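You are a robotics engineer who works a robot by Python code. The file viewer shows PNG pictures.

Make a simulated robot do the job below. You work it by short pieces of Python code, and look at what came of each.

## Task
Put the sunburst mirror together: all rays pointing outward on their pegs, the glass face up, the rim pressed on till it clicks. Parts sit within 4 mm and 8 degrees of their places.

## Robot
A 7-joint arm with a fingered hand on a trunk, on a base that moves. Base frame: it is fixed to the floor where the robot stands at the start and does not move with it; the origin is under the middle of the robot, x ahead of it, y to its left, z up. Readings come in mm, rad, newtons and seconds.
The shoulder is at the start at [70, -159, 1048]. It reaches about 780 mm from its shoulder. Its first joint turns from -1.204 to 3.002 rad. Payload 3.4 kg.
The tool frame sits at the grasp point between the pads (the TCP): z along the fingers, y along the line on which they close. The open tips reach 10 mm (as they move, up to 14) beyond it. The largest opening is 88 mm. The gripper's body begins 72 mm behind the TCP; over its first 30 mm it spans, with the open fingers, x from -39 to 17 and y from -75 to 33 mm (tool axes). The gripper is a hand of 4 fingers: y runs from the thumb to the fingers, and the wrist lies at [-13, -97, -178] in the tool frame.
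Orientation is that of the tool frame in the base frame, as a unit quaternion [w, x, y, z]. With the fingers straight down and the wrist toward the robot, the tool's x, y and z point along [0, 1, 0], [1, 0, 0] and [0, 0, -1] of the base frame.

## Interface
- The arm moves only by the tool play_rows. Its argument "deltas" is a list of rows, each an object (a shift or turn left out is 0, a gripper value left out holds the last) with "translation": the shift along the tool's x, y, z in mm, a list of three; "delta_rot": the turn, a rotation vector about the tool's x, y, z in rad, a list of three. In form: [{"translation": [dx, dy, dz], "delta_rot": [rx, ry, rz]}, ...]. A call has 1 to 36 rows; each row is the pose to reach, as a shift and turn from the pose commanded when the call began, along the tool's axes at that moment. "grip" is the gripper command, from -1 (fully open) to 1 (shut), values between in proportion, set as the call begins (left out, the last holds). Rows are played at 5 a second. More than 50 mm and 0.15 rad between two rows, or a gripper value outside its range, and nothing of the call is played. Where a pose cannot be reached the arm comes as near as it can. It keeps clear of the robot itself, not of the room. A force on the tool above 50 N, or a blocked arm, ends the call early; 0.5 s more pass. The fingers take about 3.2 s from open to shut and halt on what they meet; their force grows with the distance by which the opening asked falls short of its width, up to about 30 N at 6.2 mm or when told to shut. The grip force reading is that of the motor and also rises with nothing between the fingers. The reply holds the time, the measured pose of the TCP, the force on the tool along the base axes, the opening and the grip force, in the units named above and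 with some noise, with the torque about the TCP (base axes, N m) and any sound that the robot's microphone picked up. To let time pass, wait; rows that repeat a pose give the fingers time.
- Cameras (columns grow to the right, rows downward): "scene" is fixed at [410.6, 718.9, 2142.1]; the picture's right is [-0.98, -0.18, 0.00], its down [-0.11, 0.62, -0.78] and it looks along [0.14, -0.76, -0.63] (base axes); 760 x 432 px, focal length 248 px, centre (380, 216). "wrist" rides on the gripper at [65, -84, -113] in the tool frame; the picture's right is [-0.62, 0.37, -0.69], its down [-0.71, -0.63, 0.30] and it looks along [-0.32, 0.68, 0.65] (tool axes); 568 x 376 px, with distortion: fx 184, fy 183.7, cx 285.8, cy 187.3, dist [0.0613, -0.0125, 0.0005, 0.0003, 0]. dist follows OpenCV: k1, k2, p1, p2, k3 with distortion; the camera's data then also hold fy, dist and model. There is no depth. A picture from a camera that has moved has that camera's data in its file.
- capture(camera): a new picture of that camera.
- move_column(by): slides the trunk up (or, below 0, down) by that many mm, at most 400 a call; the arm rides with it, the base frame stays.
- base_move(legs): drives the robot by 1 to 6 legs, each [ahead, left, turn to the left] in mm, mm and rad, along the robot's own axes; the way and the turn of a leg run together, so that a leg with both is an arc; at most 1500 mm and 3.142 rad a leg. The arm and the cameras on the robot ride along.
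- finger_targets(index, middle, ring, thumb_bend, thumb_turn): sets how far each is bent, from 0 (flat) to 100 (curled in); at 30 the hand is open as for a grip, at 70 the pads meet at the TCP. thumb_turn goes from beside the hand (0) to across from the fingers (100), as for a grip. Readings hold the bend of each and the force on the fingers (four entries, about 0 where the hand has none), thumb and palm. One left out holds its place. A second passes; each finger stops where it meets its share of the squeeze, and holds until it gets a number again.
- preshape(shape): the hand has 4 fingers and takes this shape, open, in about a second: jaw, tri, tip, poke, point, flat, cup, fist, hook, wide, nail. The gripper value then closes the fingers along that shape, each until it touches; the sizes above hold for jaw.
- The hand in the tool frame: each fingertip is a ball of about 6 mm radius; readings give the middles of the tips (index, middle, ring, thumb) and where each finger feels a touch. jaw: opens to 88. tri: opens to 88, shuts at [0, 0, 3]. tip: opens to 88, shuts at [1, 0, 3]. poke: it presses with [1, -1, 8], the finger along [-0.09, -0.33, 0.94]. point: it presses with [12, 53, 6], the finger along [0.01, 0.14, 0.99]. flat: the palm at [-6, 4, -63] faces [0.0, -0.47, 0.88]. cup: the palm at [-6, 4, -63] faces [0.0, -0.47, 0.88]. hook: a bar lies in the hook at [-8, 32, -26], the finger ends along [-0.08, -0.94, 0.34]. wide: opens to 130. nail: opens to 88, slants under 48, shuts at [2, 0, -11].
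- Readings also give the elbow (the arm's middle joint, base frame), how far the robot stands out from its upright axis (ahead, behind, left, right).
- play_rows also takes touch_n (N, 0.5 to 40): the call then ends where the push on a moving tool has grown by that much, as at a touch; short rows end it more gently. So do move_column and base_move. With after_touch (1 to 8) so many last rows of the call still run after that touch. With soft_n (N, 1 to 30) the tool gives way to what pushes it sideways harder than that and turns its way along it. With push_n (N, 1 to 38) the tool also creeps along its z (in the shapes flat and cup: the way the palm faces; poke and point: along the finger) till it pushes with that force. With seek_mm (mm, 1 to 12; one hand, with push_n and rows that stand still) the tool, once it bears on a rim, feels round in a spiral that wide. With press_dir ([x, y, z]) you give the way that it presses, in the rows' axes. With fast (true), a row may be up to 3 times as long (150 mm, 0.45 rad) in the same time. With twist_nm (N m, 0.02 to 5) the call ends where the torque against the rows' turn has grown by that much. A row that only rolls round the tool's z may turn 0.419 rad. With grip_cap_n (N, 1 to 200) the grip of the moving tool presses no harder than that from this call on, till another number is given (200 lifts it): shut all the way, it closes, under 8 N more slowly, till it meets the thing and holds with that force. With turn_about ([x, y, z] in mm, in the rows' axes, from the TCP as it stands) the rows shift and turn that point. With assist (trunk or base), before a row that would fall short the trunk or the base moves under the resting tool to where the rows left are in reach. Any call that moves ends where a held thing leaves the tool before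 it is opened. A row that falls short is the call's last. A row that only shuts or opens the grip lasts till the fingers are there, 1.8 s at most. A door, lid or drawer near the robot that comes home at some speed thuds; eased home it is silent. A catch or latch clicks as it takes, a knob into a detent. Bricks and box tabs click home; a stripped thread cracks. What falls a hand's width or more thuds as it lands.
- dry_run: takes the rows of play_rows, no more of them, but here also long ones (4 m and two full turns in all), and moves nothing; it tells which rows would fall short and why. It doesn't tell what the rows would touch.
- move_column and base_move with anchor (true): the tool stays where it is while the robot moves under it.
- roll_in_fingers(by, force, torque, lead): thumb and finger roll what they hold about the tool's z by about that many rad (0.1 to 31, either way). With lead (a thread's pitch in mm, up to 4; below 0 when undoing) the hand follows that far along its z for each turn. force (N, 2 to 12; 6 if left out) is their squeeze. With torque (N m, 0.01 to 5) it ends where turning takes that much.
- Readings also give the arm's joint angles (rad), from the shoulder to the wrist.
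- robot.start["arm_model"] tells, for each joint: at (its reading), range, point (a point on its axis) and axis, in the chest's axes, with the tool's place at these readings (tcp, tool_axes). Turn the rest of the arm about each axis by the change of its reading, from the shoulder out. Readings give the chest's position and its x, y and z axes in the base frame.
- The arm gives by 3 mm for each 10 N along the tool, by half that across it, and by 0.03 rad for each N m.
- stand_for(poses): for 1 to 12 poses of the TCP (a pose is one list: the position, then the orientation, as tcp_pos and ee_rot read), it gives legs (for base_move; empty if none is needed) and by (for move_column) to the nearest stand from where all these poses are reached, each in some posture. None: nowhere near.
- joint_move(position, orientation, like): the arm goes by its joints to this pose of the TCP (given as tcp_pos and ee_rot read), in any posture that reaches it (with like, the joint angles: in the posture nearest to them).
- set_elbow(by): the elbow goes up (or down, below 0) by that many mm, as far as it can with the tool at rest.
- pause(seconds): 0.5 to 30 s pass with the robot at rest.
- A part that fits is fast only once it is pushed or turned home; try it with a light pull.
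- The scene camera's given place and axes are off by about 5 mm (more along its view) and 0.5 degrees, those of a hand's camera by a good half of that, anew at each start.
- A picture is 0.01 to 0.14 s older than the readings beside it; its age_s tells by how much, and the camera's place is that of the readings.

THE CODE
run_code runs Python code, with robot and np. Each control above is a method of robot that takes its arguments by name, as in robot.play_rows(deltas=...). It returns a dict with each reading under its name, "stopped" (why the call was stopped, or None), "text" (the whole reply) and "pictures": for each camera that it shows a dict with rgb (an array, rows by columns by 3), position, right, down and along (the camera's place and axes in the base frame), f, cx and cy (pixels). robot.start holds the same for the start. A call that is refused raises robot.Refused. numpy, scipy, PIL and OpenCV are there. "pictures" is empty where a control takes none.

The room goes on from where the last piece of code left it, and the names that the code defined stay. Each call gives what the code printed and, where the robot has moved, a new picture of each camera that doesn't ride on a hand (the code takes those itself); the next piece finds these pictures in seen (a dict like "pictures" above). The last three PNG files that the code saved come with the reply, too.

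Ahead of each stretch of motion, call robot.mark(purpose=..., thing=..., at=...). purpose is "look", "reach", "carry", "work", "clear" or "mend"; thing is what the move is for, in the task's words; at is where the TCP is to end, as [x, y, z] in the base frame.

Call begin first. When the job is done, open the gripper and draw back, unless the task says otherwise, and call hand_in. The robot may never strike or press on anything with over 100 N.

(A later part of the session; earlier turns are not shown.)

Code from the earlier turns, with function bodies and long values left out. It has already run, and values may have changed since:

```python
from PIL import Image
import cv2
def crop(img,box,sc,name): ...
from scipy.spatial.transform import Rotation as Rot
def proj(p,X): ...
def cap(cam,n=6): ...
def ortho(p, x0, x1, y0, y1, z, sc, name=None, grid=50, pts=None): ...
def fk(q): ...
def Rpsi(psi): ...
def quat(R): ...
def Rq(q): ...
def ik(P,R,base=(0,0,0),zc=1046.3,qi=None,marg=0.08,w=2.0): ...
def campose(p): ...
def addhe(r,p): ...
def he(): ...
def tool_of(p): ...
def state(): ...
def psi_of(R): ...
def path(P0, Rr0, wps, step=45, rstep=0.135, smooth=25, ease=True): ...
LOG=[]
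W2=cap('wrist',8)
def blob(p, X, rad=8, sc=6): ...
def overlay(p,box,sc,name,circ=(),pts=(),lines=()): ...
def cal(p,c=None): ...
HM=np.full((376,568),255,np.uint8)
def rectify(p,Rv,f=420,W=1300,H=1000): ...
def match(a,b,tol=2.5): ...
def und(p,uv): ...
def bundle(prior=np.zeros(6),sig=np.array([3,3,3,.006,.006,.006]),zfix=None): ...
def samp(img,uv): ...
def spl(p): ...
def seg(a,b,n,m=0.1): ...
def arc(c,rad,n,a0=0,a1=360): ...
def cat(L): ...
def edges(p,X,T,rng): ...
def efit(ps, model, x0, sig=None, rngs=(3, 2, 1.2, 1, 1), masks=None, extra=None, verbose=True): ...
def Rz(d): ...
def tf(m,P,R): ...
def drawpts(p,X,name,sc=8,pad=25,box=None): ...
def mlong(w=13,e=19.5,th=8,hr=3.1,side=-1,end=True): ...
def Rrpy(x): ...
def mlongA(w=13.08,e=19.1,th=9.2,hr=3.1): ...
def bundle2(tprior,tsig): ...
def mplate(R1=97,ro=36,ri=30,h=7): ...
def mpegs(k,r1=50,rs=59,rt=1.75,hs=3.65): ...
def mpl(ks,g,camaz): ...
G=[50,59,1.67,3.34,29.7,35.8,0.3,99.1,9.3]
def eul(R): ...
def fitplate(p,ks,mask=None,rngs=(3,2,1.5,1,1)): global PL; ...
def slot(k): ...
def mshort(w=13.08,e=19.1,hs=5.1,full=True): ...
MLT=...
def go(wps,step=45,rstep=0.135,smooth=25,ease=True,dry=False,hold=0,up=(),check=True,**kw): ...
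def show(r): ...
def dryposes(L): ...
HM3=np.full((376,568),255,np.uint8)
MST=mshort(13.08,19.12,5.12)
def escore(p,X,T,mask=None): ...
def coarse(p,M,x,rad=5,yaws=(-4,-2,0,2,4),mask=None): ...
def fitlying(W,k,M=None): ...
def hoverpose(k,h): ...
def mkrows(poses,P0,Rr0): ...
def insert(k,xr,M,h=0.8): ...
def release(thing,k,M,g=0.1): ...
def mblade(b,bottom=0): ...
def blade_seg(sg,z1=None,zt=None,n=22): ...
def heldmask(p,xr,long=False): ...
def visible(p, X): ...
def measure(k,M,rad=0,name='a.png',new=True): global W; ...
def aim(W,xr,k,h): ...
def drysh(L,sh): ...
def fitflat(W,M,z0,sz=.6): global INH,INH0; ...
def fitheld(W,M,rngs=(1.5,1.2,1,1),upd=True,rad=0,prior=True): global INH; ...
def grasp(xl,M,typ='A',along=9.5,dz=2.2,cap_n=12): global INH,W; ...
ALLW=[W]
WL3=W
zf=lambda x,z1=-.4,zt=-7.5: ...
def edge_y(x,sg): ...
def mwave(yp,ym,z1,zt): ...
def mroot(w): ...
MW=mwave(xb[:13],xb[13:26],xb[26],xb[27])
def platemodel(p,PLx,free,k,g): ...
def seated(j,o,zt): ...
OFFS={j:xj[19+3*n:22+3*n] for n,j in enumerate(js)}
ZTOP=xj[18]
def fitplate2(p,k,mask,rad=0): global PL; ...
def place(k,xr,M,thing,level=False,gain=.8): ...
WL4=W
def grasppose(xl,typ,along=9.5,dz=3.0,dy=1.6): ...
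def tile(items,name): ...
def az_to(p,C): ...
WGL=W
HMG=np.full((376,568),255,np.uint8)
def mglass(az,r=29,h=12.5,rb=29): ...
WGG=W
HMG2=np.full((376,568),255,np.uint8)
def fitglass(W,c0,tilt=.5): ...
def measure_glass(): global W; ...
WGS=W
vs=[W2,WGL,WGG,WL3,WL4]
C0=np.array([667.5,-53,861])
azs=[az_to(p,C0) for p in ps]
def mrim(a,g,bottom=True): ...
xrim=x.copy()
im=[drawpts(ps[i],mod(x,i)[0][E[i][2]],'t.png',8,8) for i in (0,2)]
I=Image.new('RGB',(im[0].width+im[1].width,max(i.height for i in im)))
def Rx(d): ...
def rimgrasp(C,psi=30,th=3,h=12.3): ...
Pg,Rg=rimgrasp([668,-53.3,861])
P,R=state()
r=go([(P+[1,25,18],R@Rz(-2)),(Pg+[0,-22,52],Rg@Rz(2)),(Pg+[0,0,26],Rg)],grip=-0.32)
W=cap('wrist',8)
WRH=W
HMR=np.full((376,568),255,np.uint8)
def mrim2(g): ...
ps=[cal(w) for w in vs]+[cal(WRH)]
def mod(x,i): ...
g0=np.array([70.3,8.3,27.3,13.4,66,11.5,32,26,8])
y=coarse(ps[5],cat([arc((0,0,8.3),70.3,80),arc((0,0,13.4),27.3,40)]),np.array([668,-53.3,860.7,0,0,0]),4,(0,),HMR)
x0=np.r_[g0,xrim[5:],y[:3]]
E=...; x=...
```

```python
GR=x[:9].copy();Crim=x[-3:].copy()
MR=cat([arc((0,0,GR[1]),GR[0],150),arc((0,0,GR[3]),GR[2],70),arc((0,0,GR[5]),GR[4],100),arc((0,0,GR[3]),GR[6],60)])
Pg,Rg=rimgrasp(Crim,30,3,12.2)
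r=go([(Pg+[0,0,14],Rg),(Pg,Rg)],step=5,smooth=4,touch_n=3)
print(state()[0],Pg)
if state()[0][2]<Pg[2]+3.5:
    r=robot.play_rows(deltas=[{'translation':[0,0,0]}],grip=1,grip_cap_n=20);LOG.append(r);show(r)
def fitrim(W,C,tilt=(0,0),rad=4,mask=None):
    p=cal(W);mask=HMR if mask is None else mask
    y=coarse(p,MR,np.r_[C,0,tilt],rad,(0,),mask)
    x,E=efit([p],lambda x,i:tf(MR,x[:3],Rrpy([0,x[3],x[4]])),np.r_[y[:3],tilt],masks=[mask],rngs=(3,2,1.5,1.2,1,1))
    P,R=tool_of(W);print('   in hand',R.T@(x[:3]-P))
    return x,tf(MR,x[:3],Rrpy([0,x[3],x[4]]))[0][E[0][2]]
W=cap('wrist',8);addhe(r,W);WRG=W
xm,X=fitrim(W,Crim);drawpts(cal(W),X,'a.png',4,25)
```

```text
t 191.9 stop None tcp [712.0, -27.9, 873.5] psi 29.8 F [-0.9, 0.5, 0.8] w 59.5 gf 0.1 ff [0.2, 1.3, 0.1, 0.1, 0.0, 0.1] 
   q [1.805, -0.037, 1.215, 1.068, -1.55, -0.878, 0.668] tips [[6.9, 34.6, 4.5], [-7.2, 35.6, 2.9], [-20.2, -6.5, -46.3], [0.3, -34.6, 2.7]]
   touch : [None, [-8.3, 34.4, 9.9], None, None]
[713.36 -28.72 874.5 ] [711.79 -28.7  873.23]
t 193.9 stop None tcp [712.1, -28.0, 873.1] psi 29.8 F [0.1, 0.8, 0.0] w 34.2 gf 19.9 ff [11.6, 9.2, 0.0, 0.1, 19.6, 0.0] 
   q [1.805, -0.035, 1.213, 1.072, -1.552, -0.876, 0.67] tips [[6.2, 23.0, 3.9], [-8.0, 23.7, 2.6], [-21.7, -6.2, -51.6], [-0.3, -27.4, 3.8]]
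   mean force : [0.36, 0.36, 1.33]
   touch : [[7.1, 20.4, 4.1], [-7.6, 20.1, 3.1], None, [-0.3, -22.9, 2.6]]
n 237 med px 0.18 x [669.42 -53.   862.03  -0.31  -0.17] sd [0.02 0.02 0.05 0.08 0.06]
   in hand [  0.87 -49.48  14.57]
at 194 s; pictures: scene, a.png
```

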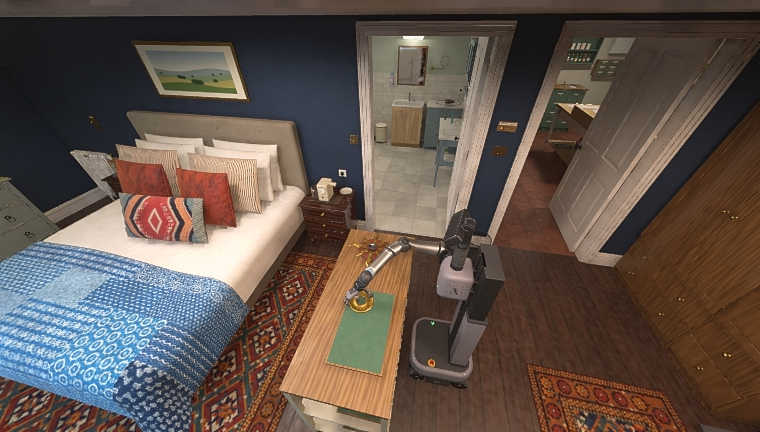

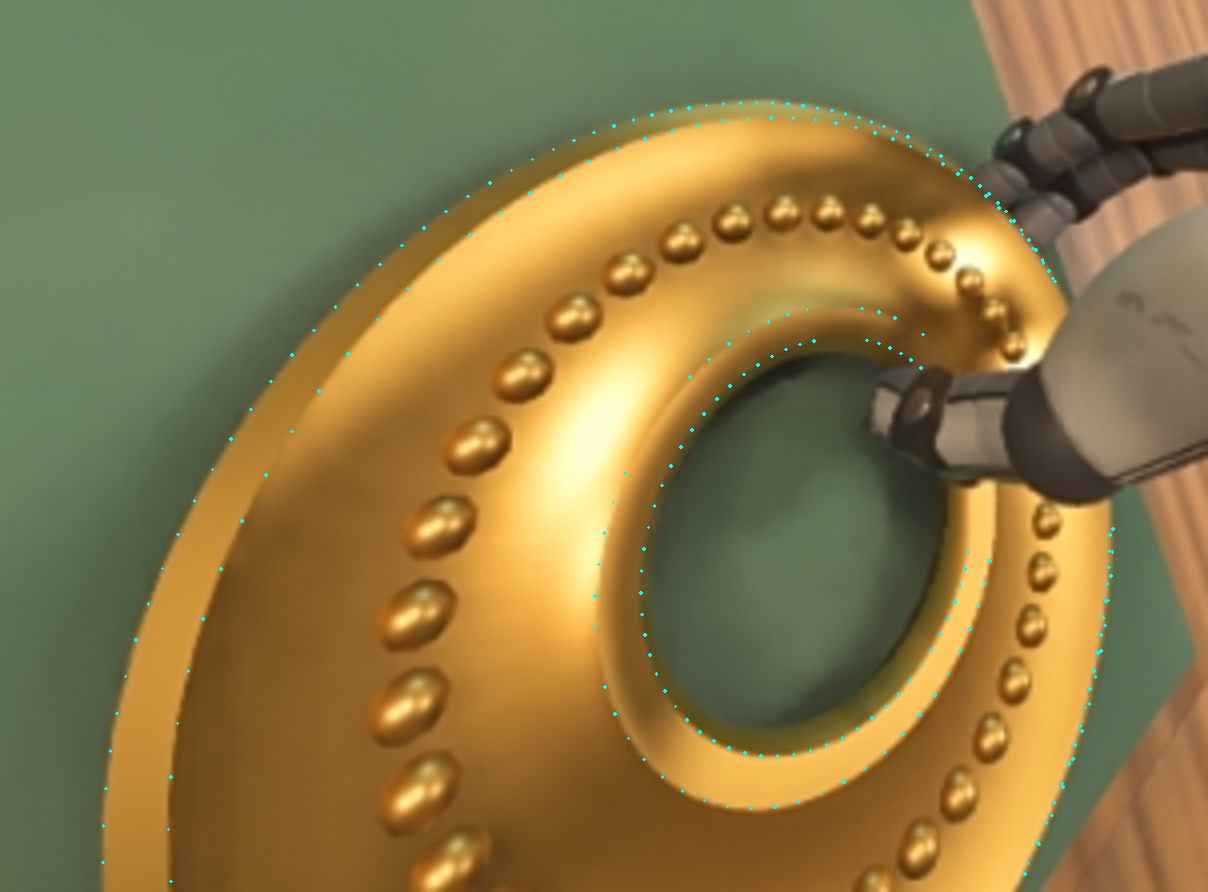

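```python
P,R=tool_of(W);CR=R.T@(xm[:3]-P)
robot.mark(purpose='carry',thing='rim',at=[738,-456,890])
r=go([],up=(2,6,13,22,30))
W=cap('wrist',8);addhe(r,W);P,R=tool_of(W);print(r['ft_torque'])
xm,X=fitrim(W,P+R@CR);drawpts(cal(W),X,'a.png',4,25)
```

```text
t 195.4 stop None tcp [712.5, -28.8, 903.9] psi 29.8 F [-0.4, 0.1, -1.0] w 33.4 gf 20.1 ff [10.2, 9.5, 0.0, 0.1, 19.7, 0.1] 
   q [1.84, -0.028, 1.267, 1.058, -1.527, -0.939, 0.634] tips [[6.2, 23.0, 3.9], [-8.0, 23.7, 2.6], [-21.9, -3.6, -54.4], [-0.3, -27.4, 3.8]]
   touch : [[6.9, 19.9, 3.7], [-8.2, 20.1, 3.6], None, [0.0, -23.2, 3.1]]
[0.02, -0.02, -0.01]
n 230 med px 0.17 x [667.53 -54.49 890.63  -0.9   -0.72] sd [0.02 0.02 0.05 0.08 0.06]
   in hand [  0.78 -49.55  14.8 ]
at 195 s; pictures: scene, a.png
```

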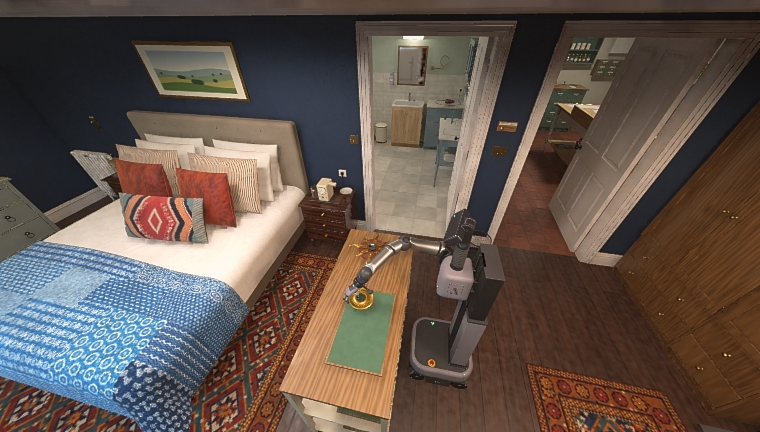

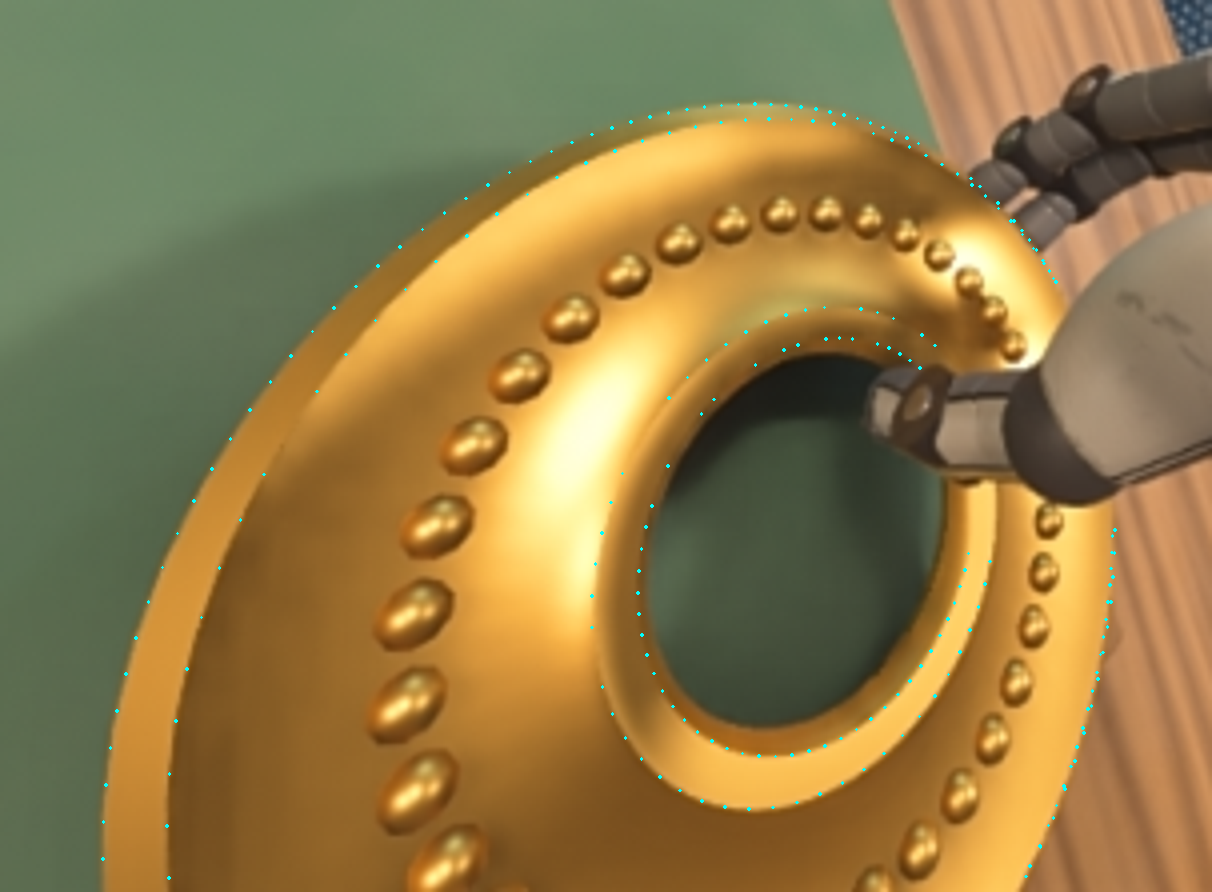

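```python
CR=R.T@(xm[:3]-P);NR=R.T@Rrpy([0,xm[3],xm[4]])[:,2]
PLN=np.array([692.0,-473.5,871.0,-2.66,0,0])
Rg=Rpsi(20)@Rx(1.0);Tg=PLN[:3]+[.5,0,22]-Rg@CR
r=go([(P+[1,-40,24],R),(Tg+[-1,30,20],Rg),(Tg,Rg)],step=38)
def tilt_of(n): return np.degrees([np.arctan2(n[0],n[2]),-np.arcsin(n[1])])
W=cap('wrist',8);addhe(r,W);ALLW.append(W);P,R=tool_of(W)
xm,X=fitrim(W,P+R@CR,tilt_of(R@NR),2);drawpts(cal(W),X,'a.png',3,box=(0,60,420,376))
```

```text
t 198.7 stop None tcp [738.7, -457.2, 907.2] psi 20.0 F [-0.5, 0.6, -1.1] w 33.4 gf 20.0 ff [10.3, 9.4, 0.1, 0.1, 19.6, 0.0] 
   q [1.888, 0.97, 1.218, 1.34, -1.365, -0.901, -0.021] tips [[6.2, 23.0, 3.9], [-8.0, 23.7, 2.6], [-21.9, -3.6, -54.4], [-0.3, -27.4, 3.8]]
   touch : [[6.5, 20.1, 4.6], [-7.3, 20.0, 3.3], None, [0.4, -22.7, 3.1]]
n 223 med px 0.14 x [ 691.86 -473.34  894.08   -2.49    0.1 ] sd [0.02 0.02 0.04 0.09 0.06]
   in hand [  0.79 -49.59  14.81]
at 199 s; pictures: scene, a.png
```

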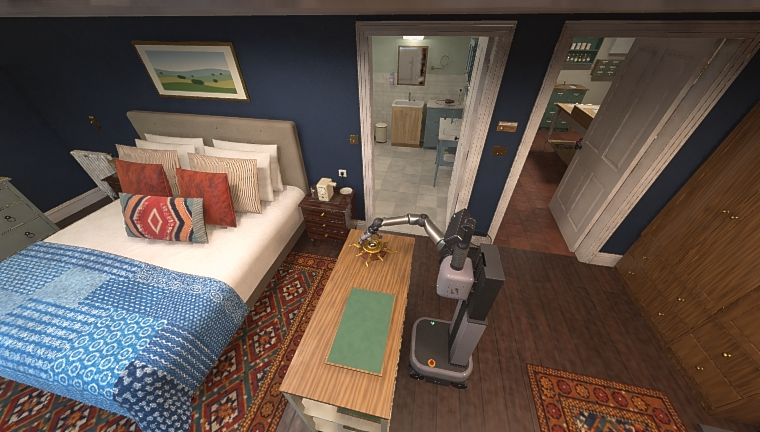

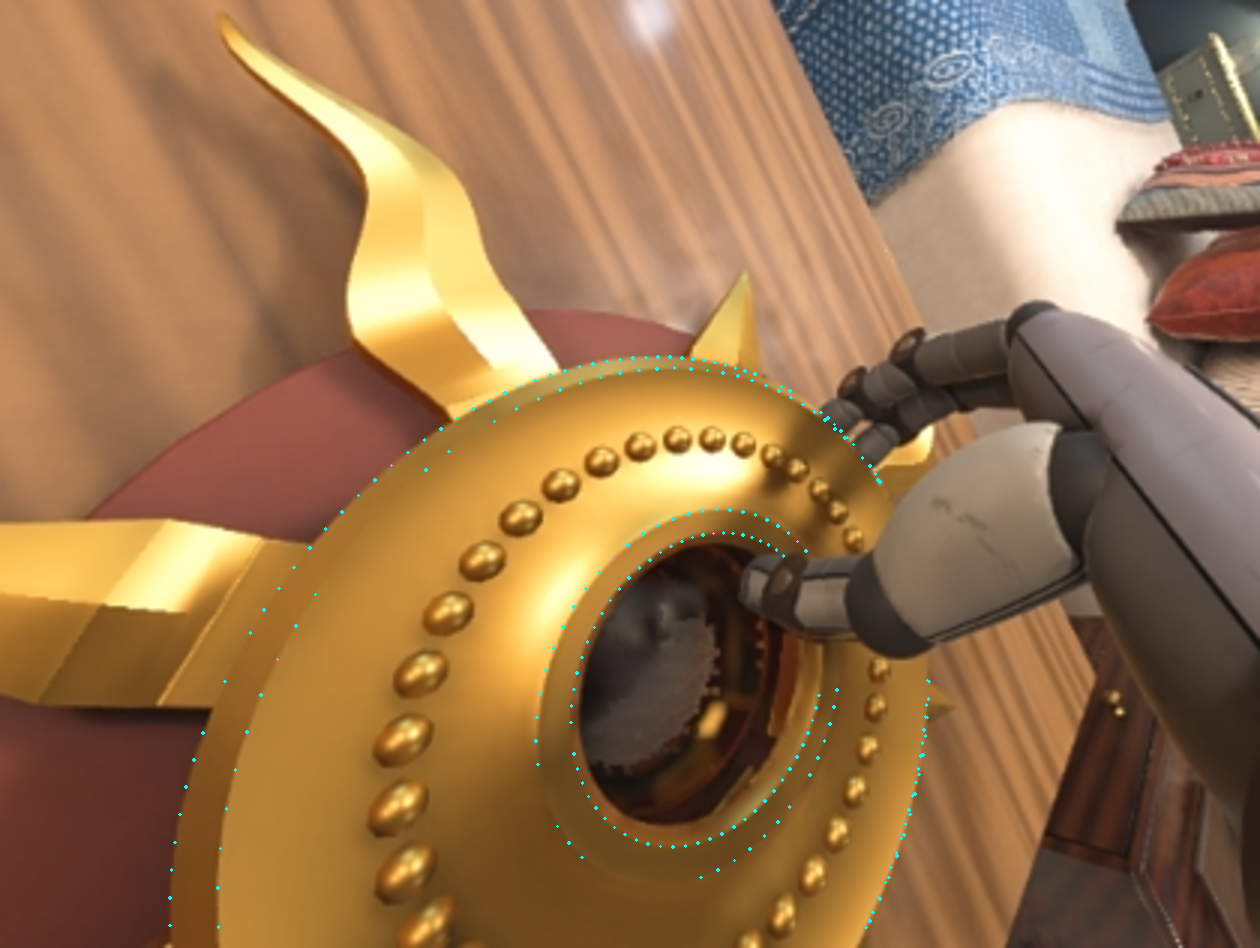

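```python
MW2=(MW[0]*.993,MW[1])
def fullray(j):
    return cat([MST,blade_seg(1),blade_seg(-1)]) if j%2 else cat([MLT,MW2])
def seatedfull(j,o): return tf(tf(fullray(j),np.array([59+o[0],o[1],ZTOP]),Rz(o[2])),np.zeros(3),Rz(45*j))
def gaparcs(): return cat([arc((0,0,-G[8]),G[7],16,45*j+(13 if j%2==0 else 9),45*j+36) for j in range(8)])
def rimmask(p,xm):
    m=HMR.copy();Q=Rrpy([0,xm[3],xm[4]]);X=np.vstack([arc((0,0,z),72,72)[0] for z in (0,9)])@Q.T+xm[:3]
    uv=np.clip(proj(p,X),-2000,2000);cv2.fillPoly(m,[cv2.convexHull(uv.round().astype(np.int32))],0);return m
def assembly(o): return cat([gaparcs()]+[seatedfull(j,o[3*j:3*j+3]) for j in range(8)])
def front(p,m):
    d=m[0]-p['position'];ok=(d@p['along'])/np.linalg.norm(d,axis=1)>.47;X=m[0].copy();X[~ok]=p['position']+100*p['along']+190*p['right']*np.array(-1);return X,m[1]
ps=[cal(WGS),cal(W)];o0=np.ravel([OFFS[j] for j in range(8)]);o0[12]=.6
m0=HMG&HMG2;cv2.fillPoly(m0,[cv2.convexHull(proj(ps[0],arc(PLN[:3]+[1,0,8],33,30)[0]).round().astype(np.int32))],0);m1=rimmask(ps[1],xm)
y=coarse(ps[1],assembly(o0),PLN.copy(),4,(0,),m1)
def mod(x,i): return front(ps[i],tf(assembly(x[12:]),x[6*i:6*i+3],Rrpy(x[6*i+3:6*i+6])))
x,E=efit(ps,mod,np.r_[691.81,-472.69,870.62,-2.68,0,0,y,o0],sig=np.r_[.3,.3,.3,.1,.1,.1,3,3,1,.1,.1,.1,np.tile([.2,.2,.6],8)],masks=[m0,m1],rngs=(2,1.5,1.2,1,1))
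OF=x[12:].copy();PL=x[6:12].copy();print('rim to plate',PL[:3]-xm[:3])
drawpts(ps[1],mod(x,1)[0][E[1][2]],'a.png',3,box=(0,60,420,376))
```

```text
n 1088 med px 0.14 x [ 691.84 -472.61  870.46   -2.62    0.09    0.02  691.96 -473.66  871.73   -2.81    0.05    0.01    0.62    0.39    0.82    0.79    0.06   -0.04
    0.34   -0.51    2.66    0.16    0.26    1.39    0.47    0.26    0.25   -0.37    0.39    0.11   -0.23    0.04    2.91    0.21    0.45    0.85] sd [0.03 0.04 0.05 0.05 0.04 0.04 0.08 0.06 0.15 0.06 0.08 0.06 0.11 0.08 0.08 0.07 0.08 0.1  0.05 0.07 0.06 0.05 0.07 0.07 0.05 0.07 0.09 0.08 0.08
 0.21 0.15 0.12 0.11 0.16 0.08 0.14]
rim to plate [  0.1   -0.33 -22.35]
at 199 s; pictures: a.png
```

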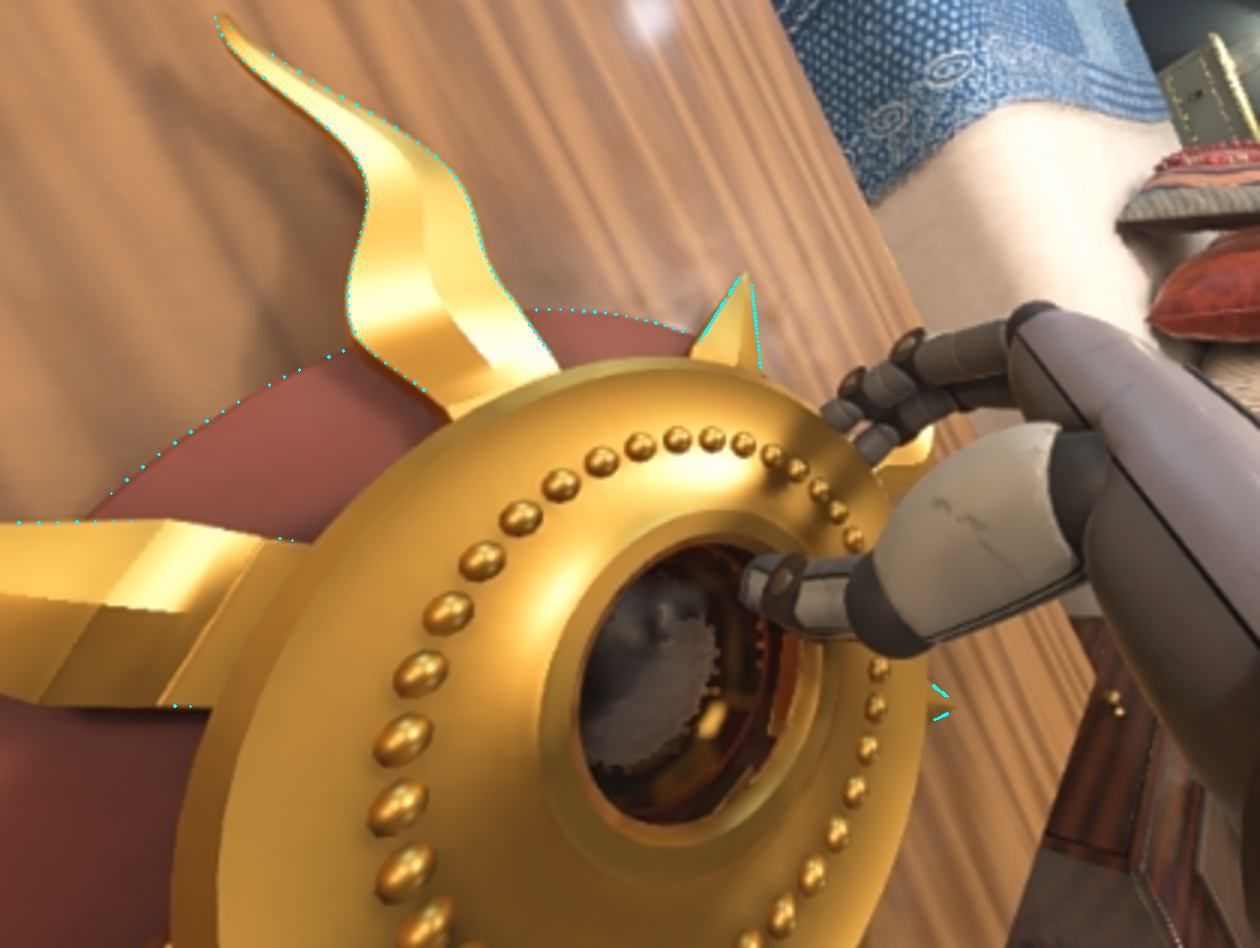

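```python
def measure_rim(held=True,C=None,name='a.png'):
    global W,PL,xm,CR,NR
    W=cap('wrist',8);addhe(LOG[-1],W);ALLW.append(W);P,R=tool_of(W);p=cal(W)
    xm,X=fitrim(W,P+R@CR if C is None else C,tilt_of(R@NR) if C is None else (0,0),3)
    if held: CR=R.T@(xm[:3]-P);NR=R.T@Rrpy([0,xm[3],xm[4]])[:,2]
    m=rimmask(p,xm);A=assembly(OF);y=coarse(p,A,PLN.copy(),4,(0,),m)
    x,E=efit([p],lambda x,i:front(p,tf(A,x[:3],Rrpy(x[3:6]))),y,sig=np.array([3,3,1.5,.12,.1,.1]),masks=[m],rngs=(2,1.5,1.2,1,1));PL=x
    print('rim to plate',PL[:3]-xm[:3],'tilt',xm[3:])
    drawpts(p,np.vstack([X,tf(A,x[:3],Rrpy(x[3:6]))[0][E[0][2]]]),name,3,box=(0,60,420,376));return PL[:3]-xm[:3]
P,R=state()
r=go([(P+[.5,-.2,-10.3],R)],step=4)
off=measure_rim()
```

```text
t 200.6 stop None tcp [740.8, -456.0, 896.9] psi 20.0 F [0.6, 0.2, -0.6] w 33.6 gf 20.0 ff [10.0, 9.7, 0.1, 0.1, 19.7, 0.0] 
   q [1.871, 0.963, 1.208, 1.332, -1.365, -0.876, -0.023] tips [[6.2, 23.0, 3.9], [-8.0, 23.7, 2.6], [-21.9, -3.6, -54.4], [-0.7, -26.6, 2.9]]
   touch : [[7.2, 18.9, 4.2], [-7.9, 19.1, 3.1], None, [-0.8, -23.1, 1.7]]
n 212 med px 0.16 x [ 694.63 -472.6   882.76   -2.42    0.32] sd [0.02 0.02 0.05 0.09 0.06]
   in hand [  0.58 -49.68  14.79]
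n 212 med px 0.14 x [ 692.78 -473.27  871.47   -2.66    0.05   -0.09] sd [0.03 0.04 0.1  0.02 0.06 0.04]
rim to plate [ -1.85  -0.67 -11.29] tilt [-2.42  0.32]
at 201 s; pictures: scene, a.png
```

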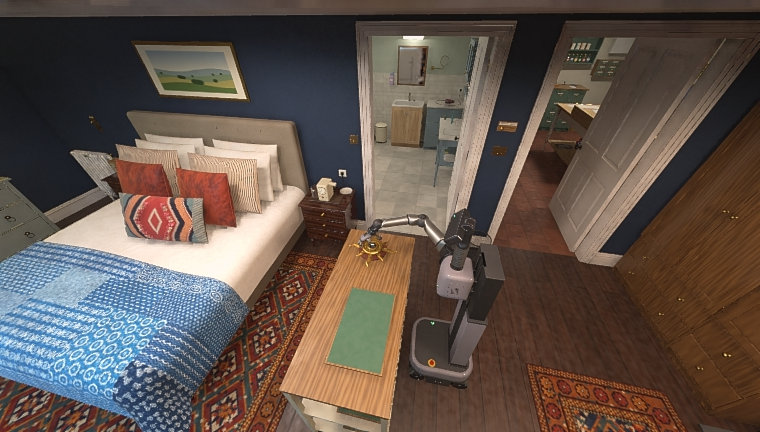

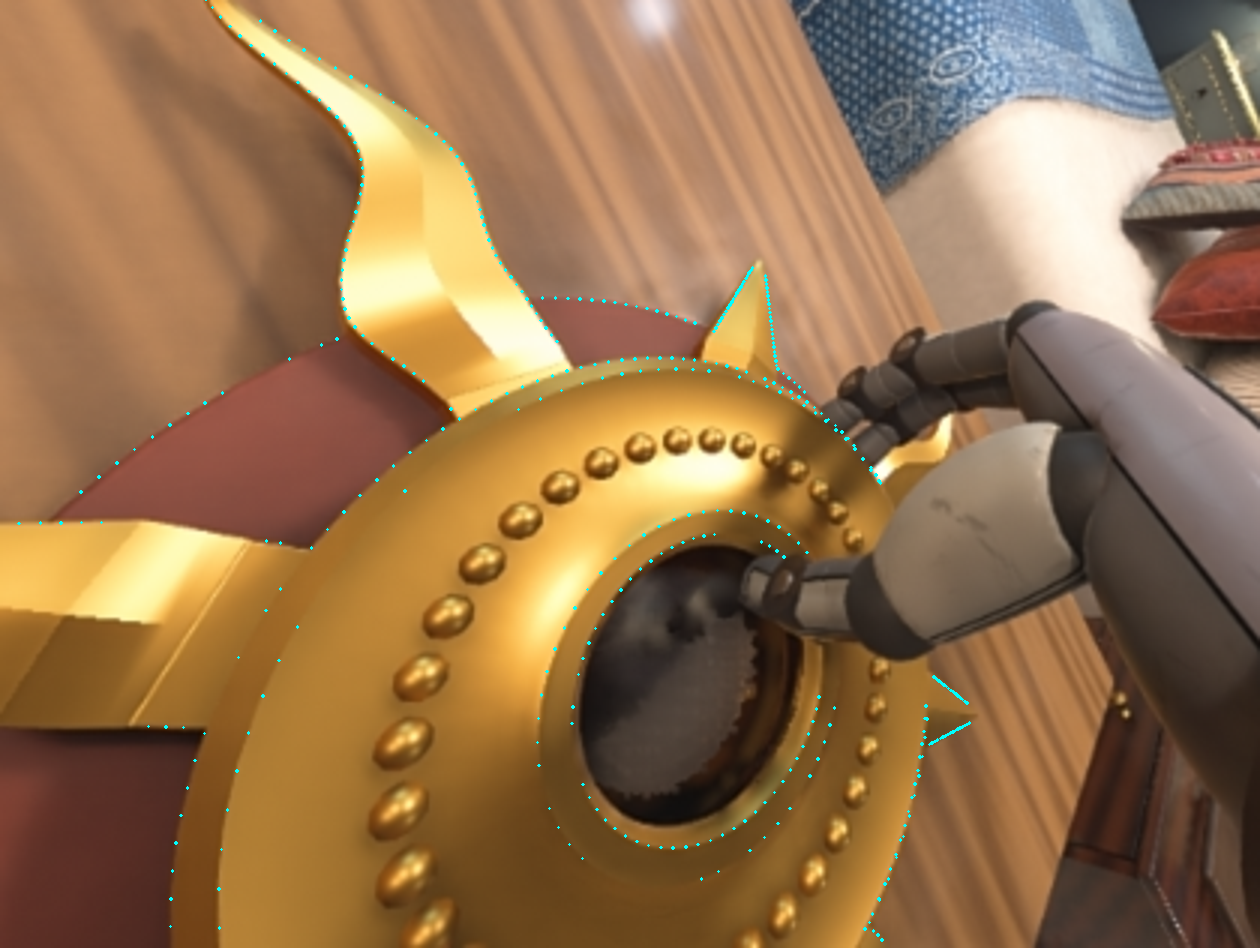

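```python
P,R=state()
r=go([(P+[-1.3,-.5,-.5],R),(P+[-1.4,-.5,-8.5],R)],step=1.3,smooth=0,ease=False,touch_n=3)
print(r['ft_torque'])
off=measure_rim()
```

```text
t 202.8 stop stopped in row 8: the force on the tool changed by as much as was asked; the commanded pose now lies on the row's line, as far along as the tool got tcp [739.8, -455.7, 891.8] psi 20.0 F [0.6, -0.4, -0.1] w 32.8 gf 19.9 ff [10.1, 9.2, 0.1, 0.0, 20.5, 0.0] 
   q [1.866, 0.967, 1.199, 1.339, -1.367, -0.864, -0.023] tips [[7.4, 22.8, 3.1], [-7.5, 23.8, 2.5], [-21.9, -3.6, -54.4], [0.5, -27.4, 1.2]]
   touch : [[6.9, 18.9, 3.9], [-7.0, 20.6, 2.2], None, [0.2, -24.8, 3.0]]
[-0.01, 0.03, -0.03]
n 213 med px 0.14 x [ 693.2  -472.42  877.77   -1.54    0.68] sd [0.02 0.02 0.04 0.09 0.06]
   in hand [  0.39 -49.76  14.11]
n 230 med px 0.18 x [ 692.17 -472.81  870.85   -2.72    0.09   -0.15] sd [0.03 0.04 0.08 0.02 0.06 0.04]
rim to plate [-1.02 -0.39 -6.93] tilt [-1.54  0.68]
at 203 s; pictures: scene, a.png
```

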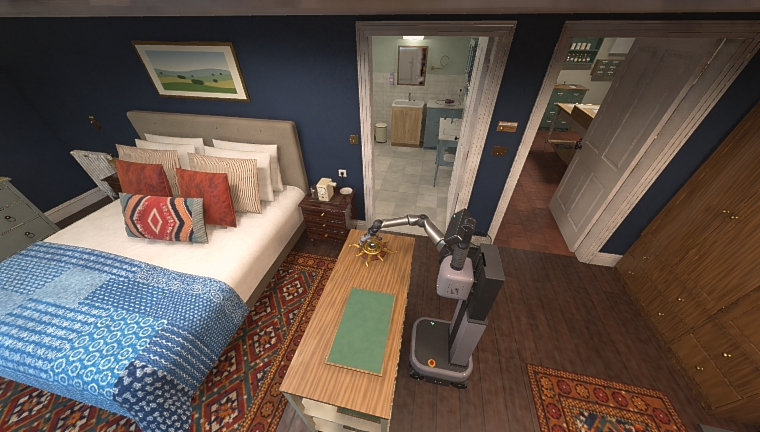

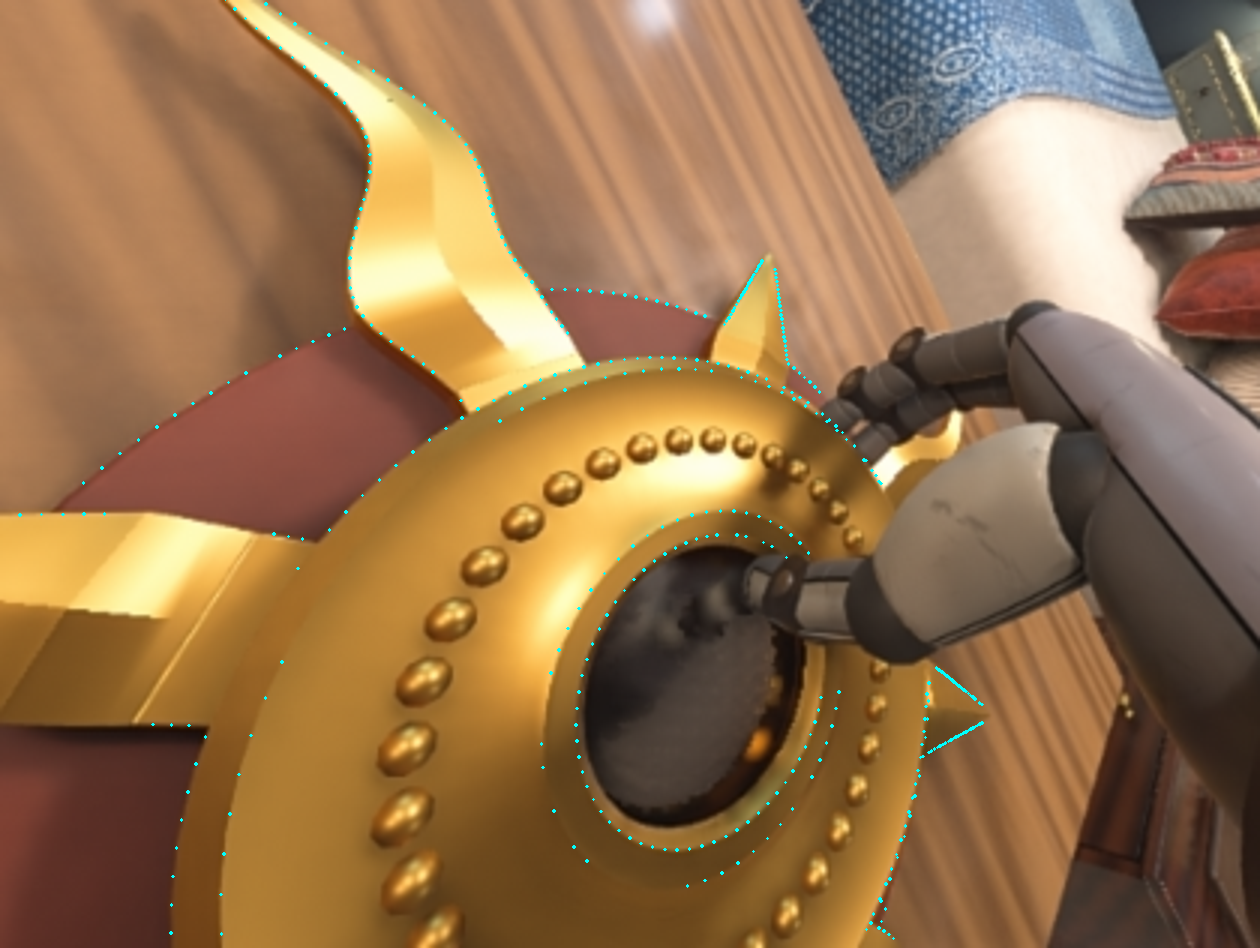

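```python
P,R=state();robot.mark(purpose='clear',thing='rim',at=[float(v) for v in P.round()])
r=robot.play_rows(deltas=[{'translation':[0,0,0]}],grip=-0.2);LOG.append(r);show(r)
off=measure_rim(False,PL[:3]+[1,0,2.5])
```

```text
t 204.1 stop None tcp [739.5, -455.8, 891.7] psi 20.0 F [-0.1, 1.1, 0.1] w 53.9 gf 0.1 ff [0.0, 0.1, 0.1, 0.0, 0.1, 0.1] 
   q [1.868, 0.967, 1.199, 1.34, -1.368, -0.864, -0.021] tips [[6.7, 32.0, 4.3], [-7.1, 33.1, 2.8], [-21.2, -5.6, -47.5], [0.5, -33.6, 2.4]]
   mean force : [0.14, 0.15, 0.24]
n 218 med px 0.15 x [ 692.55 -472.67  874.14   -0.37   -0.07] sd [0.02 0.02 0.05 0.08 0.06]
   in hand [  0.42 -50.14  17.68]
n 244 med px 0.14 x [ 692.34 -472.83  870.87   -2.7     0.13   -0.13] sd [0.03 0.04 0.06 0.02 0.06 0.03]
rim to plate [-0.21 -0.15 -3.26] tilt [-0.37 -0.07]
at 204 s; pictures: scene, a.png
```

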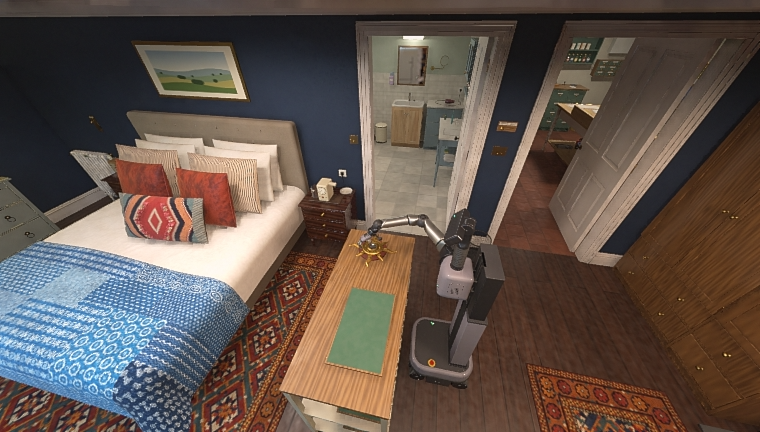

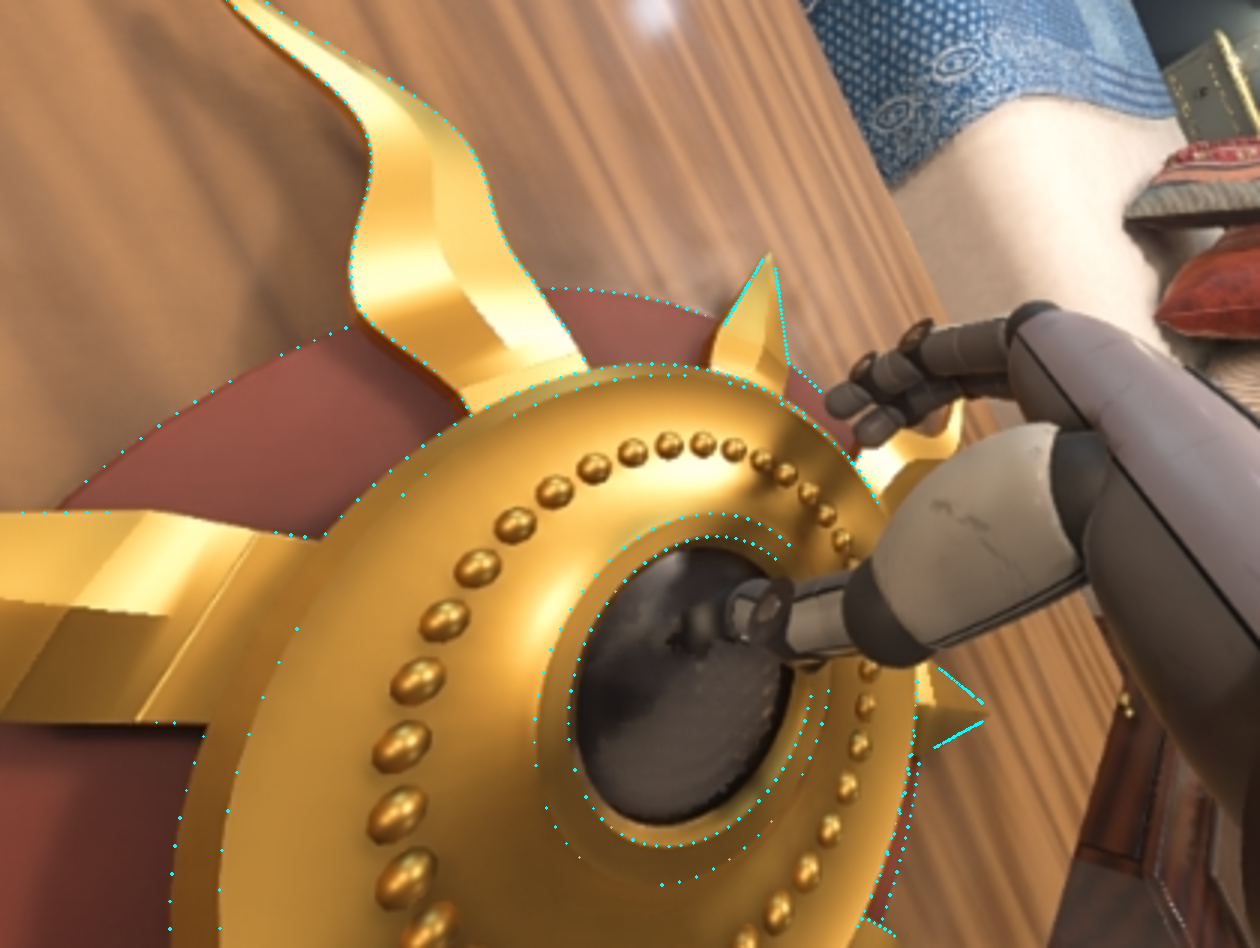

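```python
P,R=state();Rp=Rpsi(20);Pp=xm[:3]+[0,0,13.6+10.5+2.0]
robot.mark(purpose='reach',thing='rim',at=[float(v) for v in Pp.round()])
r=go([(P+[-2,-1,17],R),(Pp+[0,0,8],Rp),(Pp,Rp)],up=(5,),step=14,smooth=5,grip=-0.41)
off=measure_rim(False,PL[:3]+[0,0,3.2]);print(tool_of(W)[0]-xm[:3])
```

```text
t 206.1 stop None tcp [693.0, -474.4, 900.3] psi 20.0 F [-0.1, 0.3, 0.6] w 62.1 gf 0.0 ff [0.0, 0.1, 0.0, 0.1, 0.1, 0.0] 
   q [1.972, 1.169, 1.15, 1.588, -1.449, -0.873, 0.045] tips [[7.5, 36.7, 4.1], [-6.2, 35.9, 2.9], [-21.2, -5.6, -47.5], [0.3, -37.8, 3.2]]
n 232 med px 0.18 x [ 691.44 -473.22  875.17    0.17    0.26] sd [0.04 0.03 0.05 0.09 0.08]
   in hand [ 0.37 -0.13 25.45]
n 356 med px 0.18 x [ 691.52 -473.58  871.77   -2.61    0.19    0.04] sd [0.02 0.02 0.04 0.01 0.03 0.02]
rim to plate [ 0.08 -0.36 -3.4 ] tilt [0.17 0.26]
[ 0.22 -0.34 25.45]
at 206 s; pictures: scene, a.png
```

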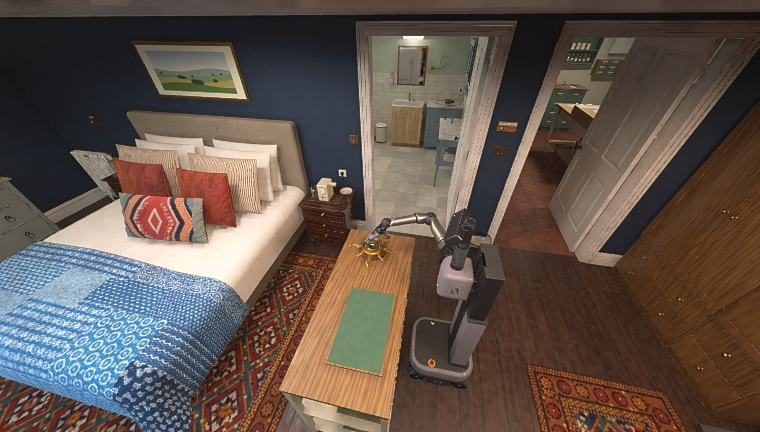

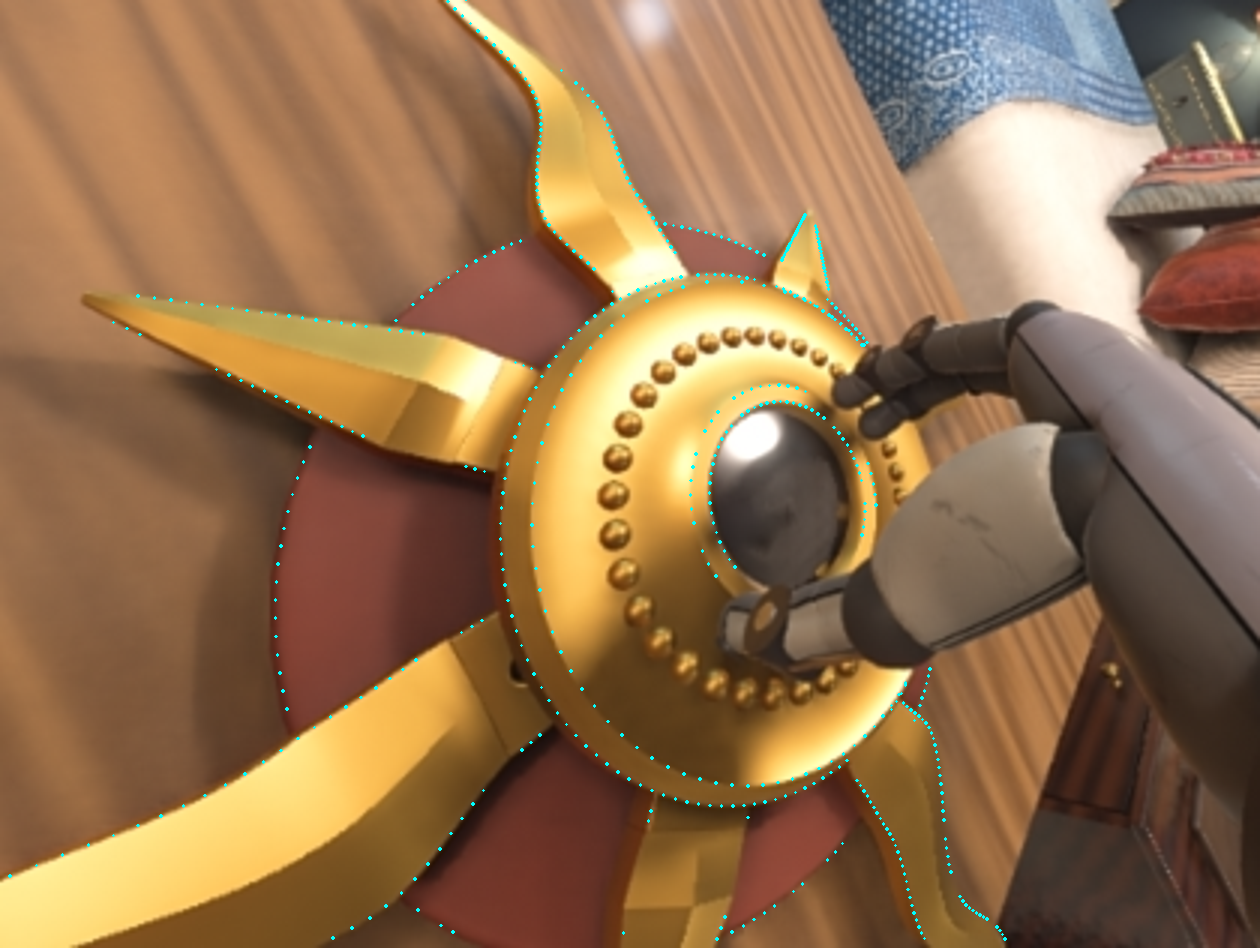

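```python
P,R=state();robot.mark(purpose='work',thing='rim',at=[float(v) for v in (P+[0,0,-7]).round()])
r=go([(P+[0,0,-17],R)],step=1.3,ease=False,touch_n=20)
print(r['text'])
off=measure_rim(False,PL[:3]+[0,0,1.5]);print(tool_of(W)[0]-xm[:3])
```

```text
t 209.1 stop None tcp [694.0, -474.1, 895.1] psi 20.0 F [0.2, -2.4, 18.1] w 60.2 gf 0.1 ff [0.0, 7.4, 0.0, 0.1, 11.2, 0.0] 
   q [1.962, 1.169, 1.14, 1.59, -1.456, -0.845, 0.047] tips [[7.5, 36.7, 4.1], [-6.2, 35.9, 2.9], [-21.2, -5.6, -47.5], [-0.4, -37.7, 2.2]]
   touch : [None, [-8.3, 36.6, 9.5], None, [2.8, -41.8, 9.5]]
   heard : snap
t: 209.1
tcp_pos: [694.0, -474.1, 895.1]
ee_rot: [0.006, 0.574, 0.819, 0.004]
wrist_force: [0.2, -2.4, 18.1]
ft_torque: [-0.11, 0.12, -0.04]
width: 60.2
grasp_force: 0.1
shape: tri
bend: [42.0, 42.0, 95.0, 43.0, 99.0]
finger forces: [0.0, 7.4, 0.0, 0.1, 11.2, 0.0]
fingertips: [[7.5, 36.7, 4.1], [-6.2, 35.9, 2.9], [-21.2, -5.6, -47.5], [-0.4, -37.7, 2.2]]
touch: [-, [-8.3, 36.6, 9.5], -, [2.8, -41.8, 9.5]]
joint angles: [1.962, 1.169, 1.14, 1.59, -1.456, -0.845, 0.047]
elbow: [323.0, -601.8, 1087.1]
joints allow a turn about the tool's z of: [2.793, -1.396]
trunk travel left (down, up): [-671.0, 169.0]
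robot x, y, heading: [127.4, -194.4, 0.001]
stands out: [628.0, 253.0, 260.0, 473.0]
chest position: [124.2, -196.0, 1048.2]
chest axes: [[1.0, 0.0015, 0.002], [-0.0015, 1.0, 0.0007], [-0.002, -0.0007, 1.0]]
heard: snap
n 224 med px 0.17 x [ 692.31 -474.73  872.91    0.13    0.01] sd [0.04 0.03 0.05 0.09 0.07]
   in hand [-0.15 -0.39 21.85]
n 344 med px 0.18 x [ 692.87 -474.96  870.68   -2.63    0.1    -0.1 ] sd [0.03 0.02 0.04 0.01 0.03 0.02]
rim to plate [ 0.55 -0.24 -2.24] tilt [0.13 0.01]
[-0.    0.3  21.85]
at 209 s; pictures: scene, a.png
```

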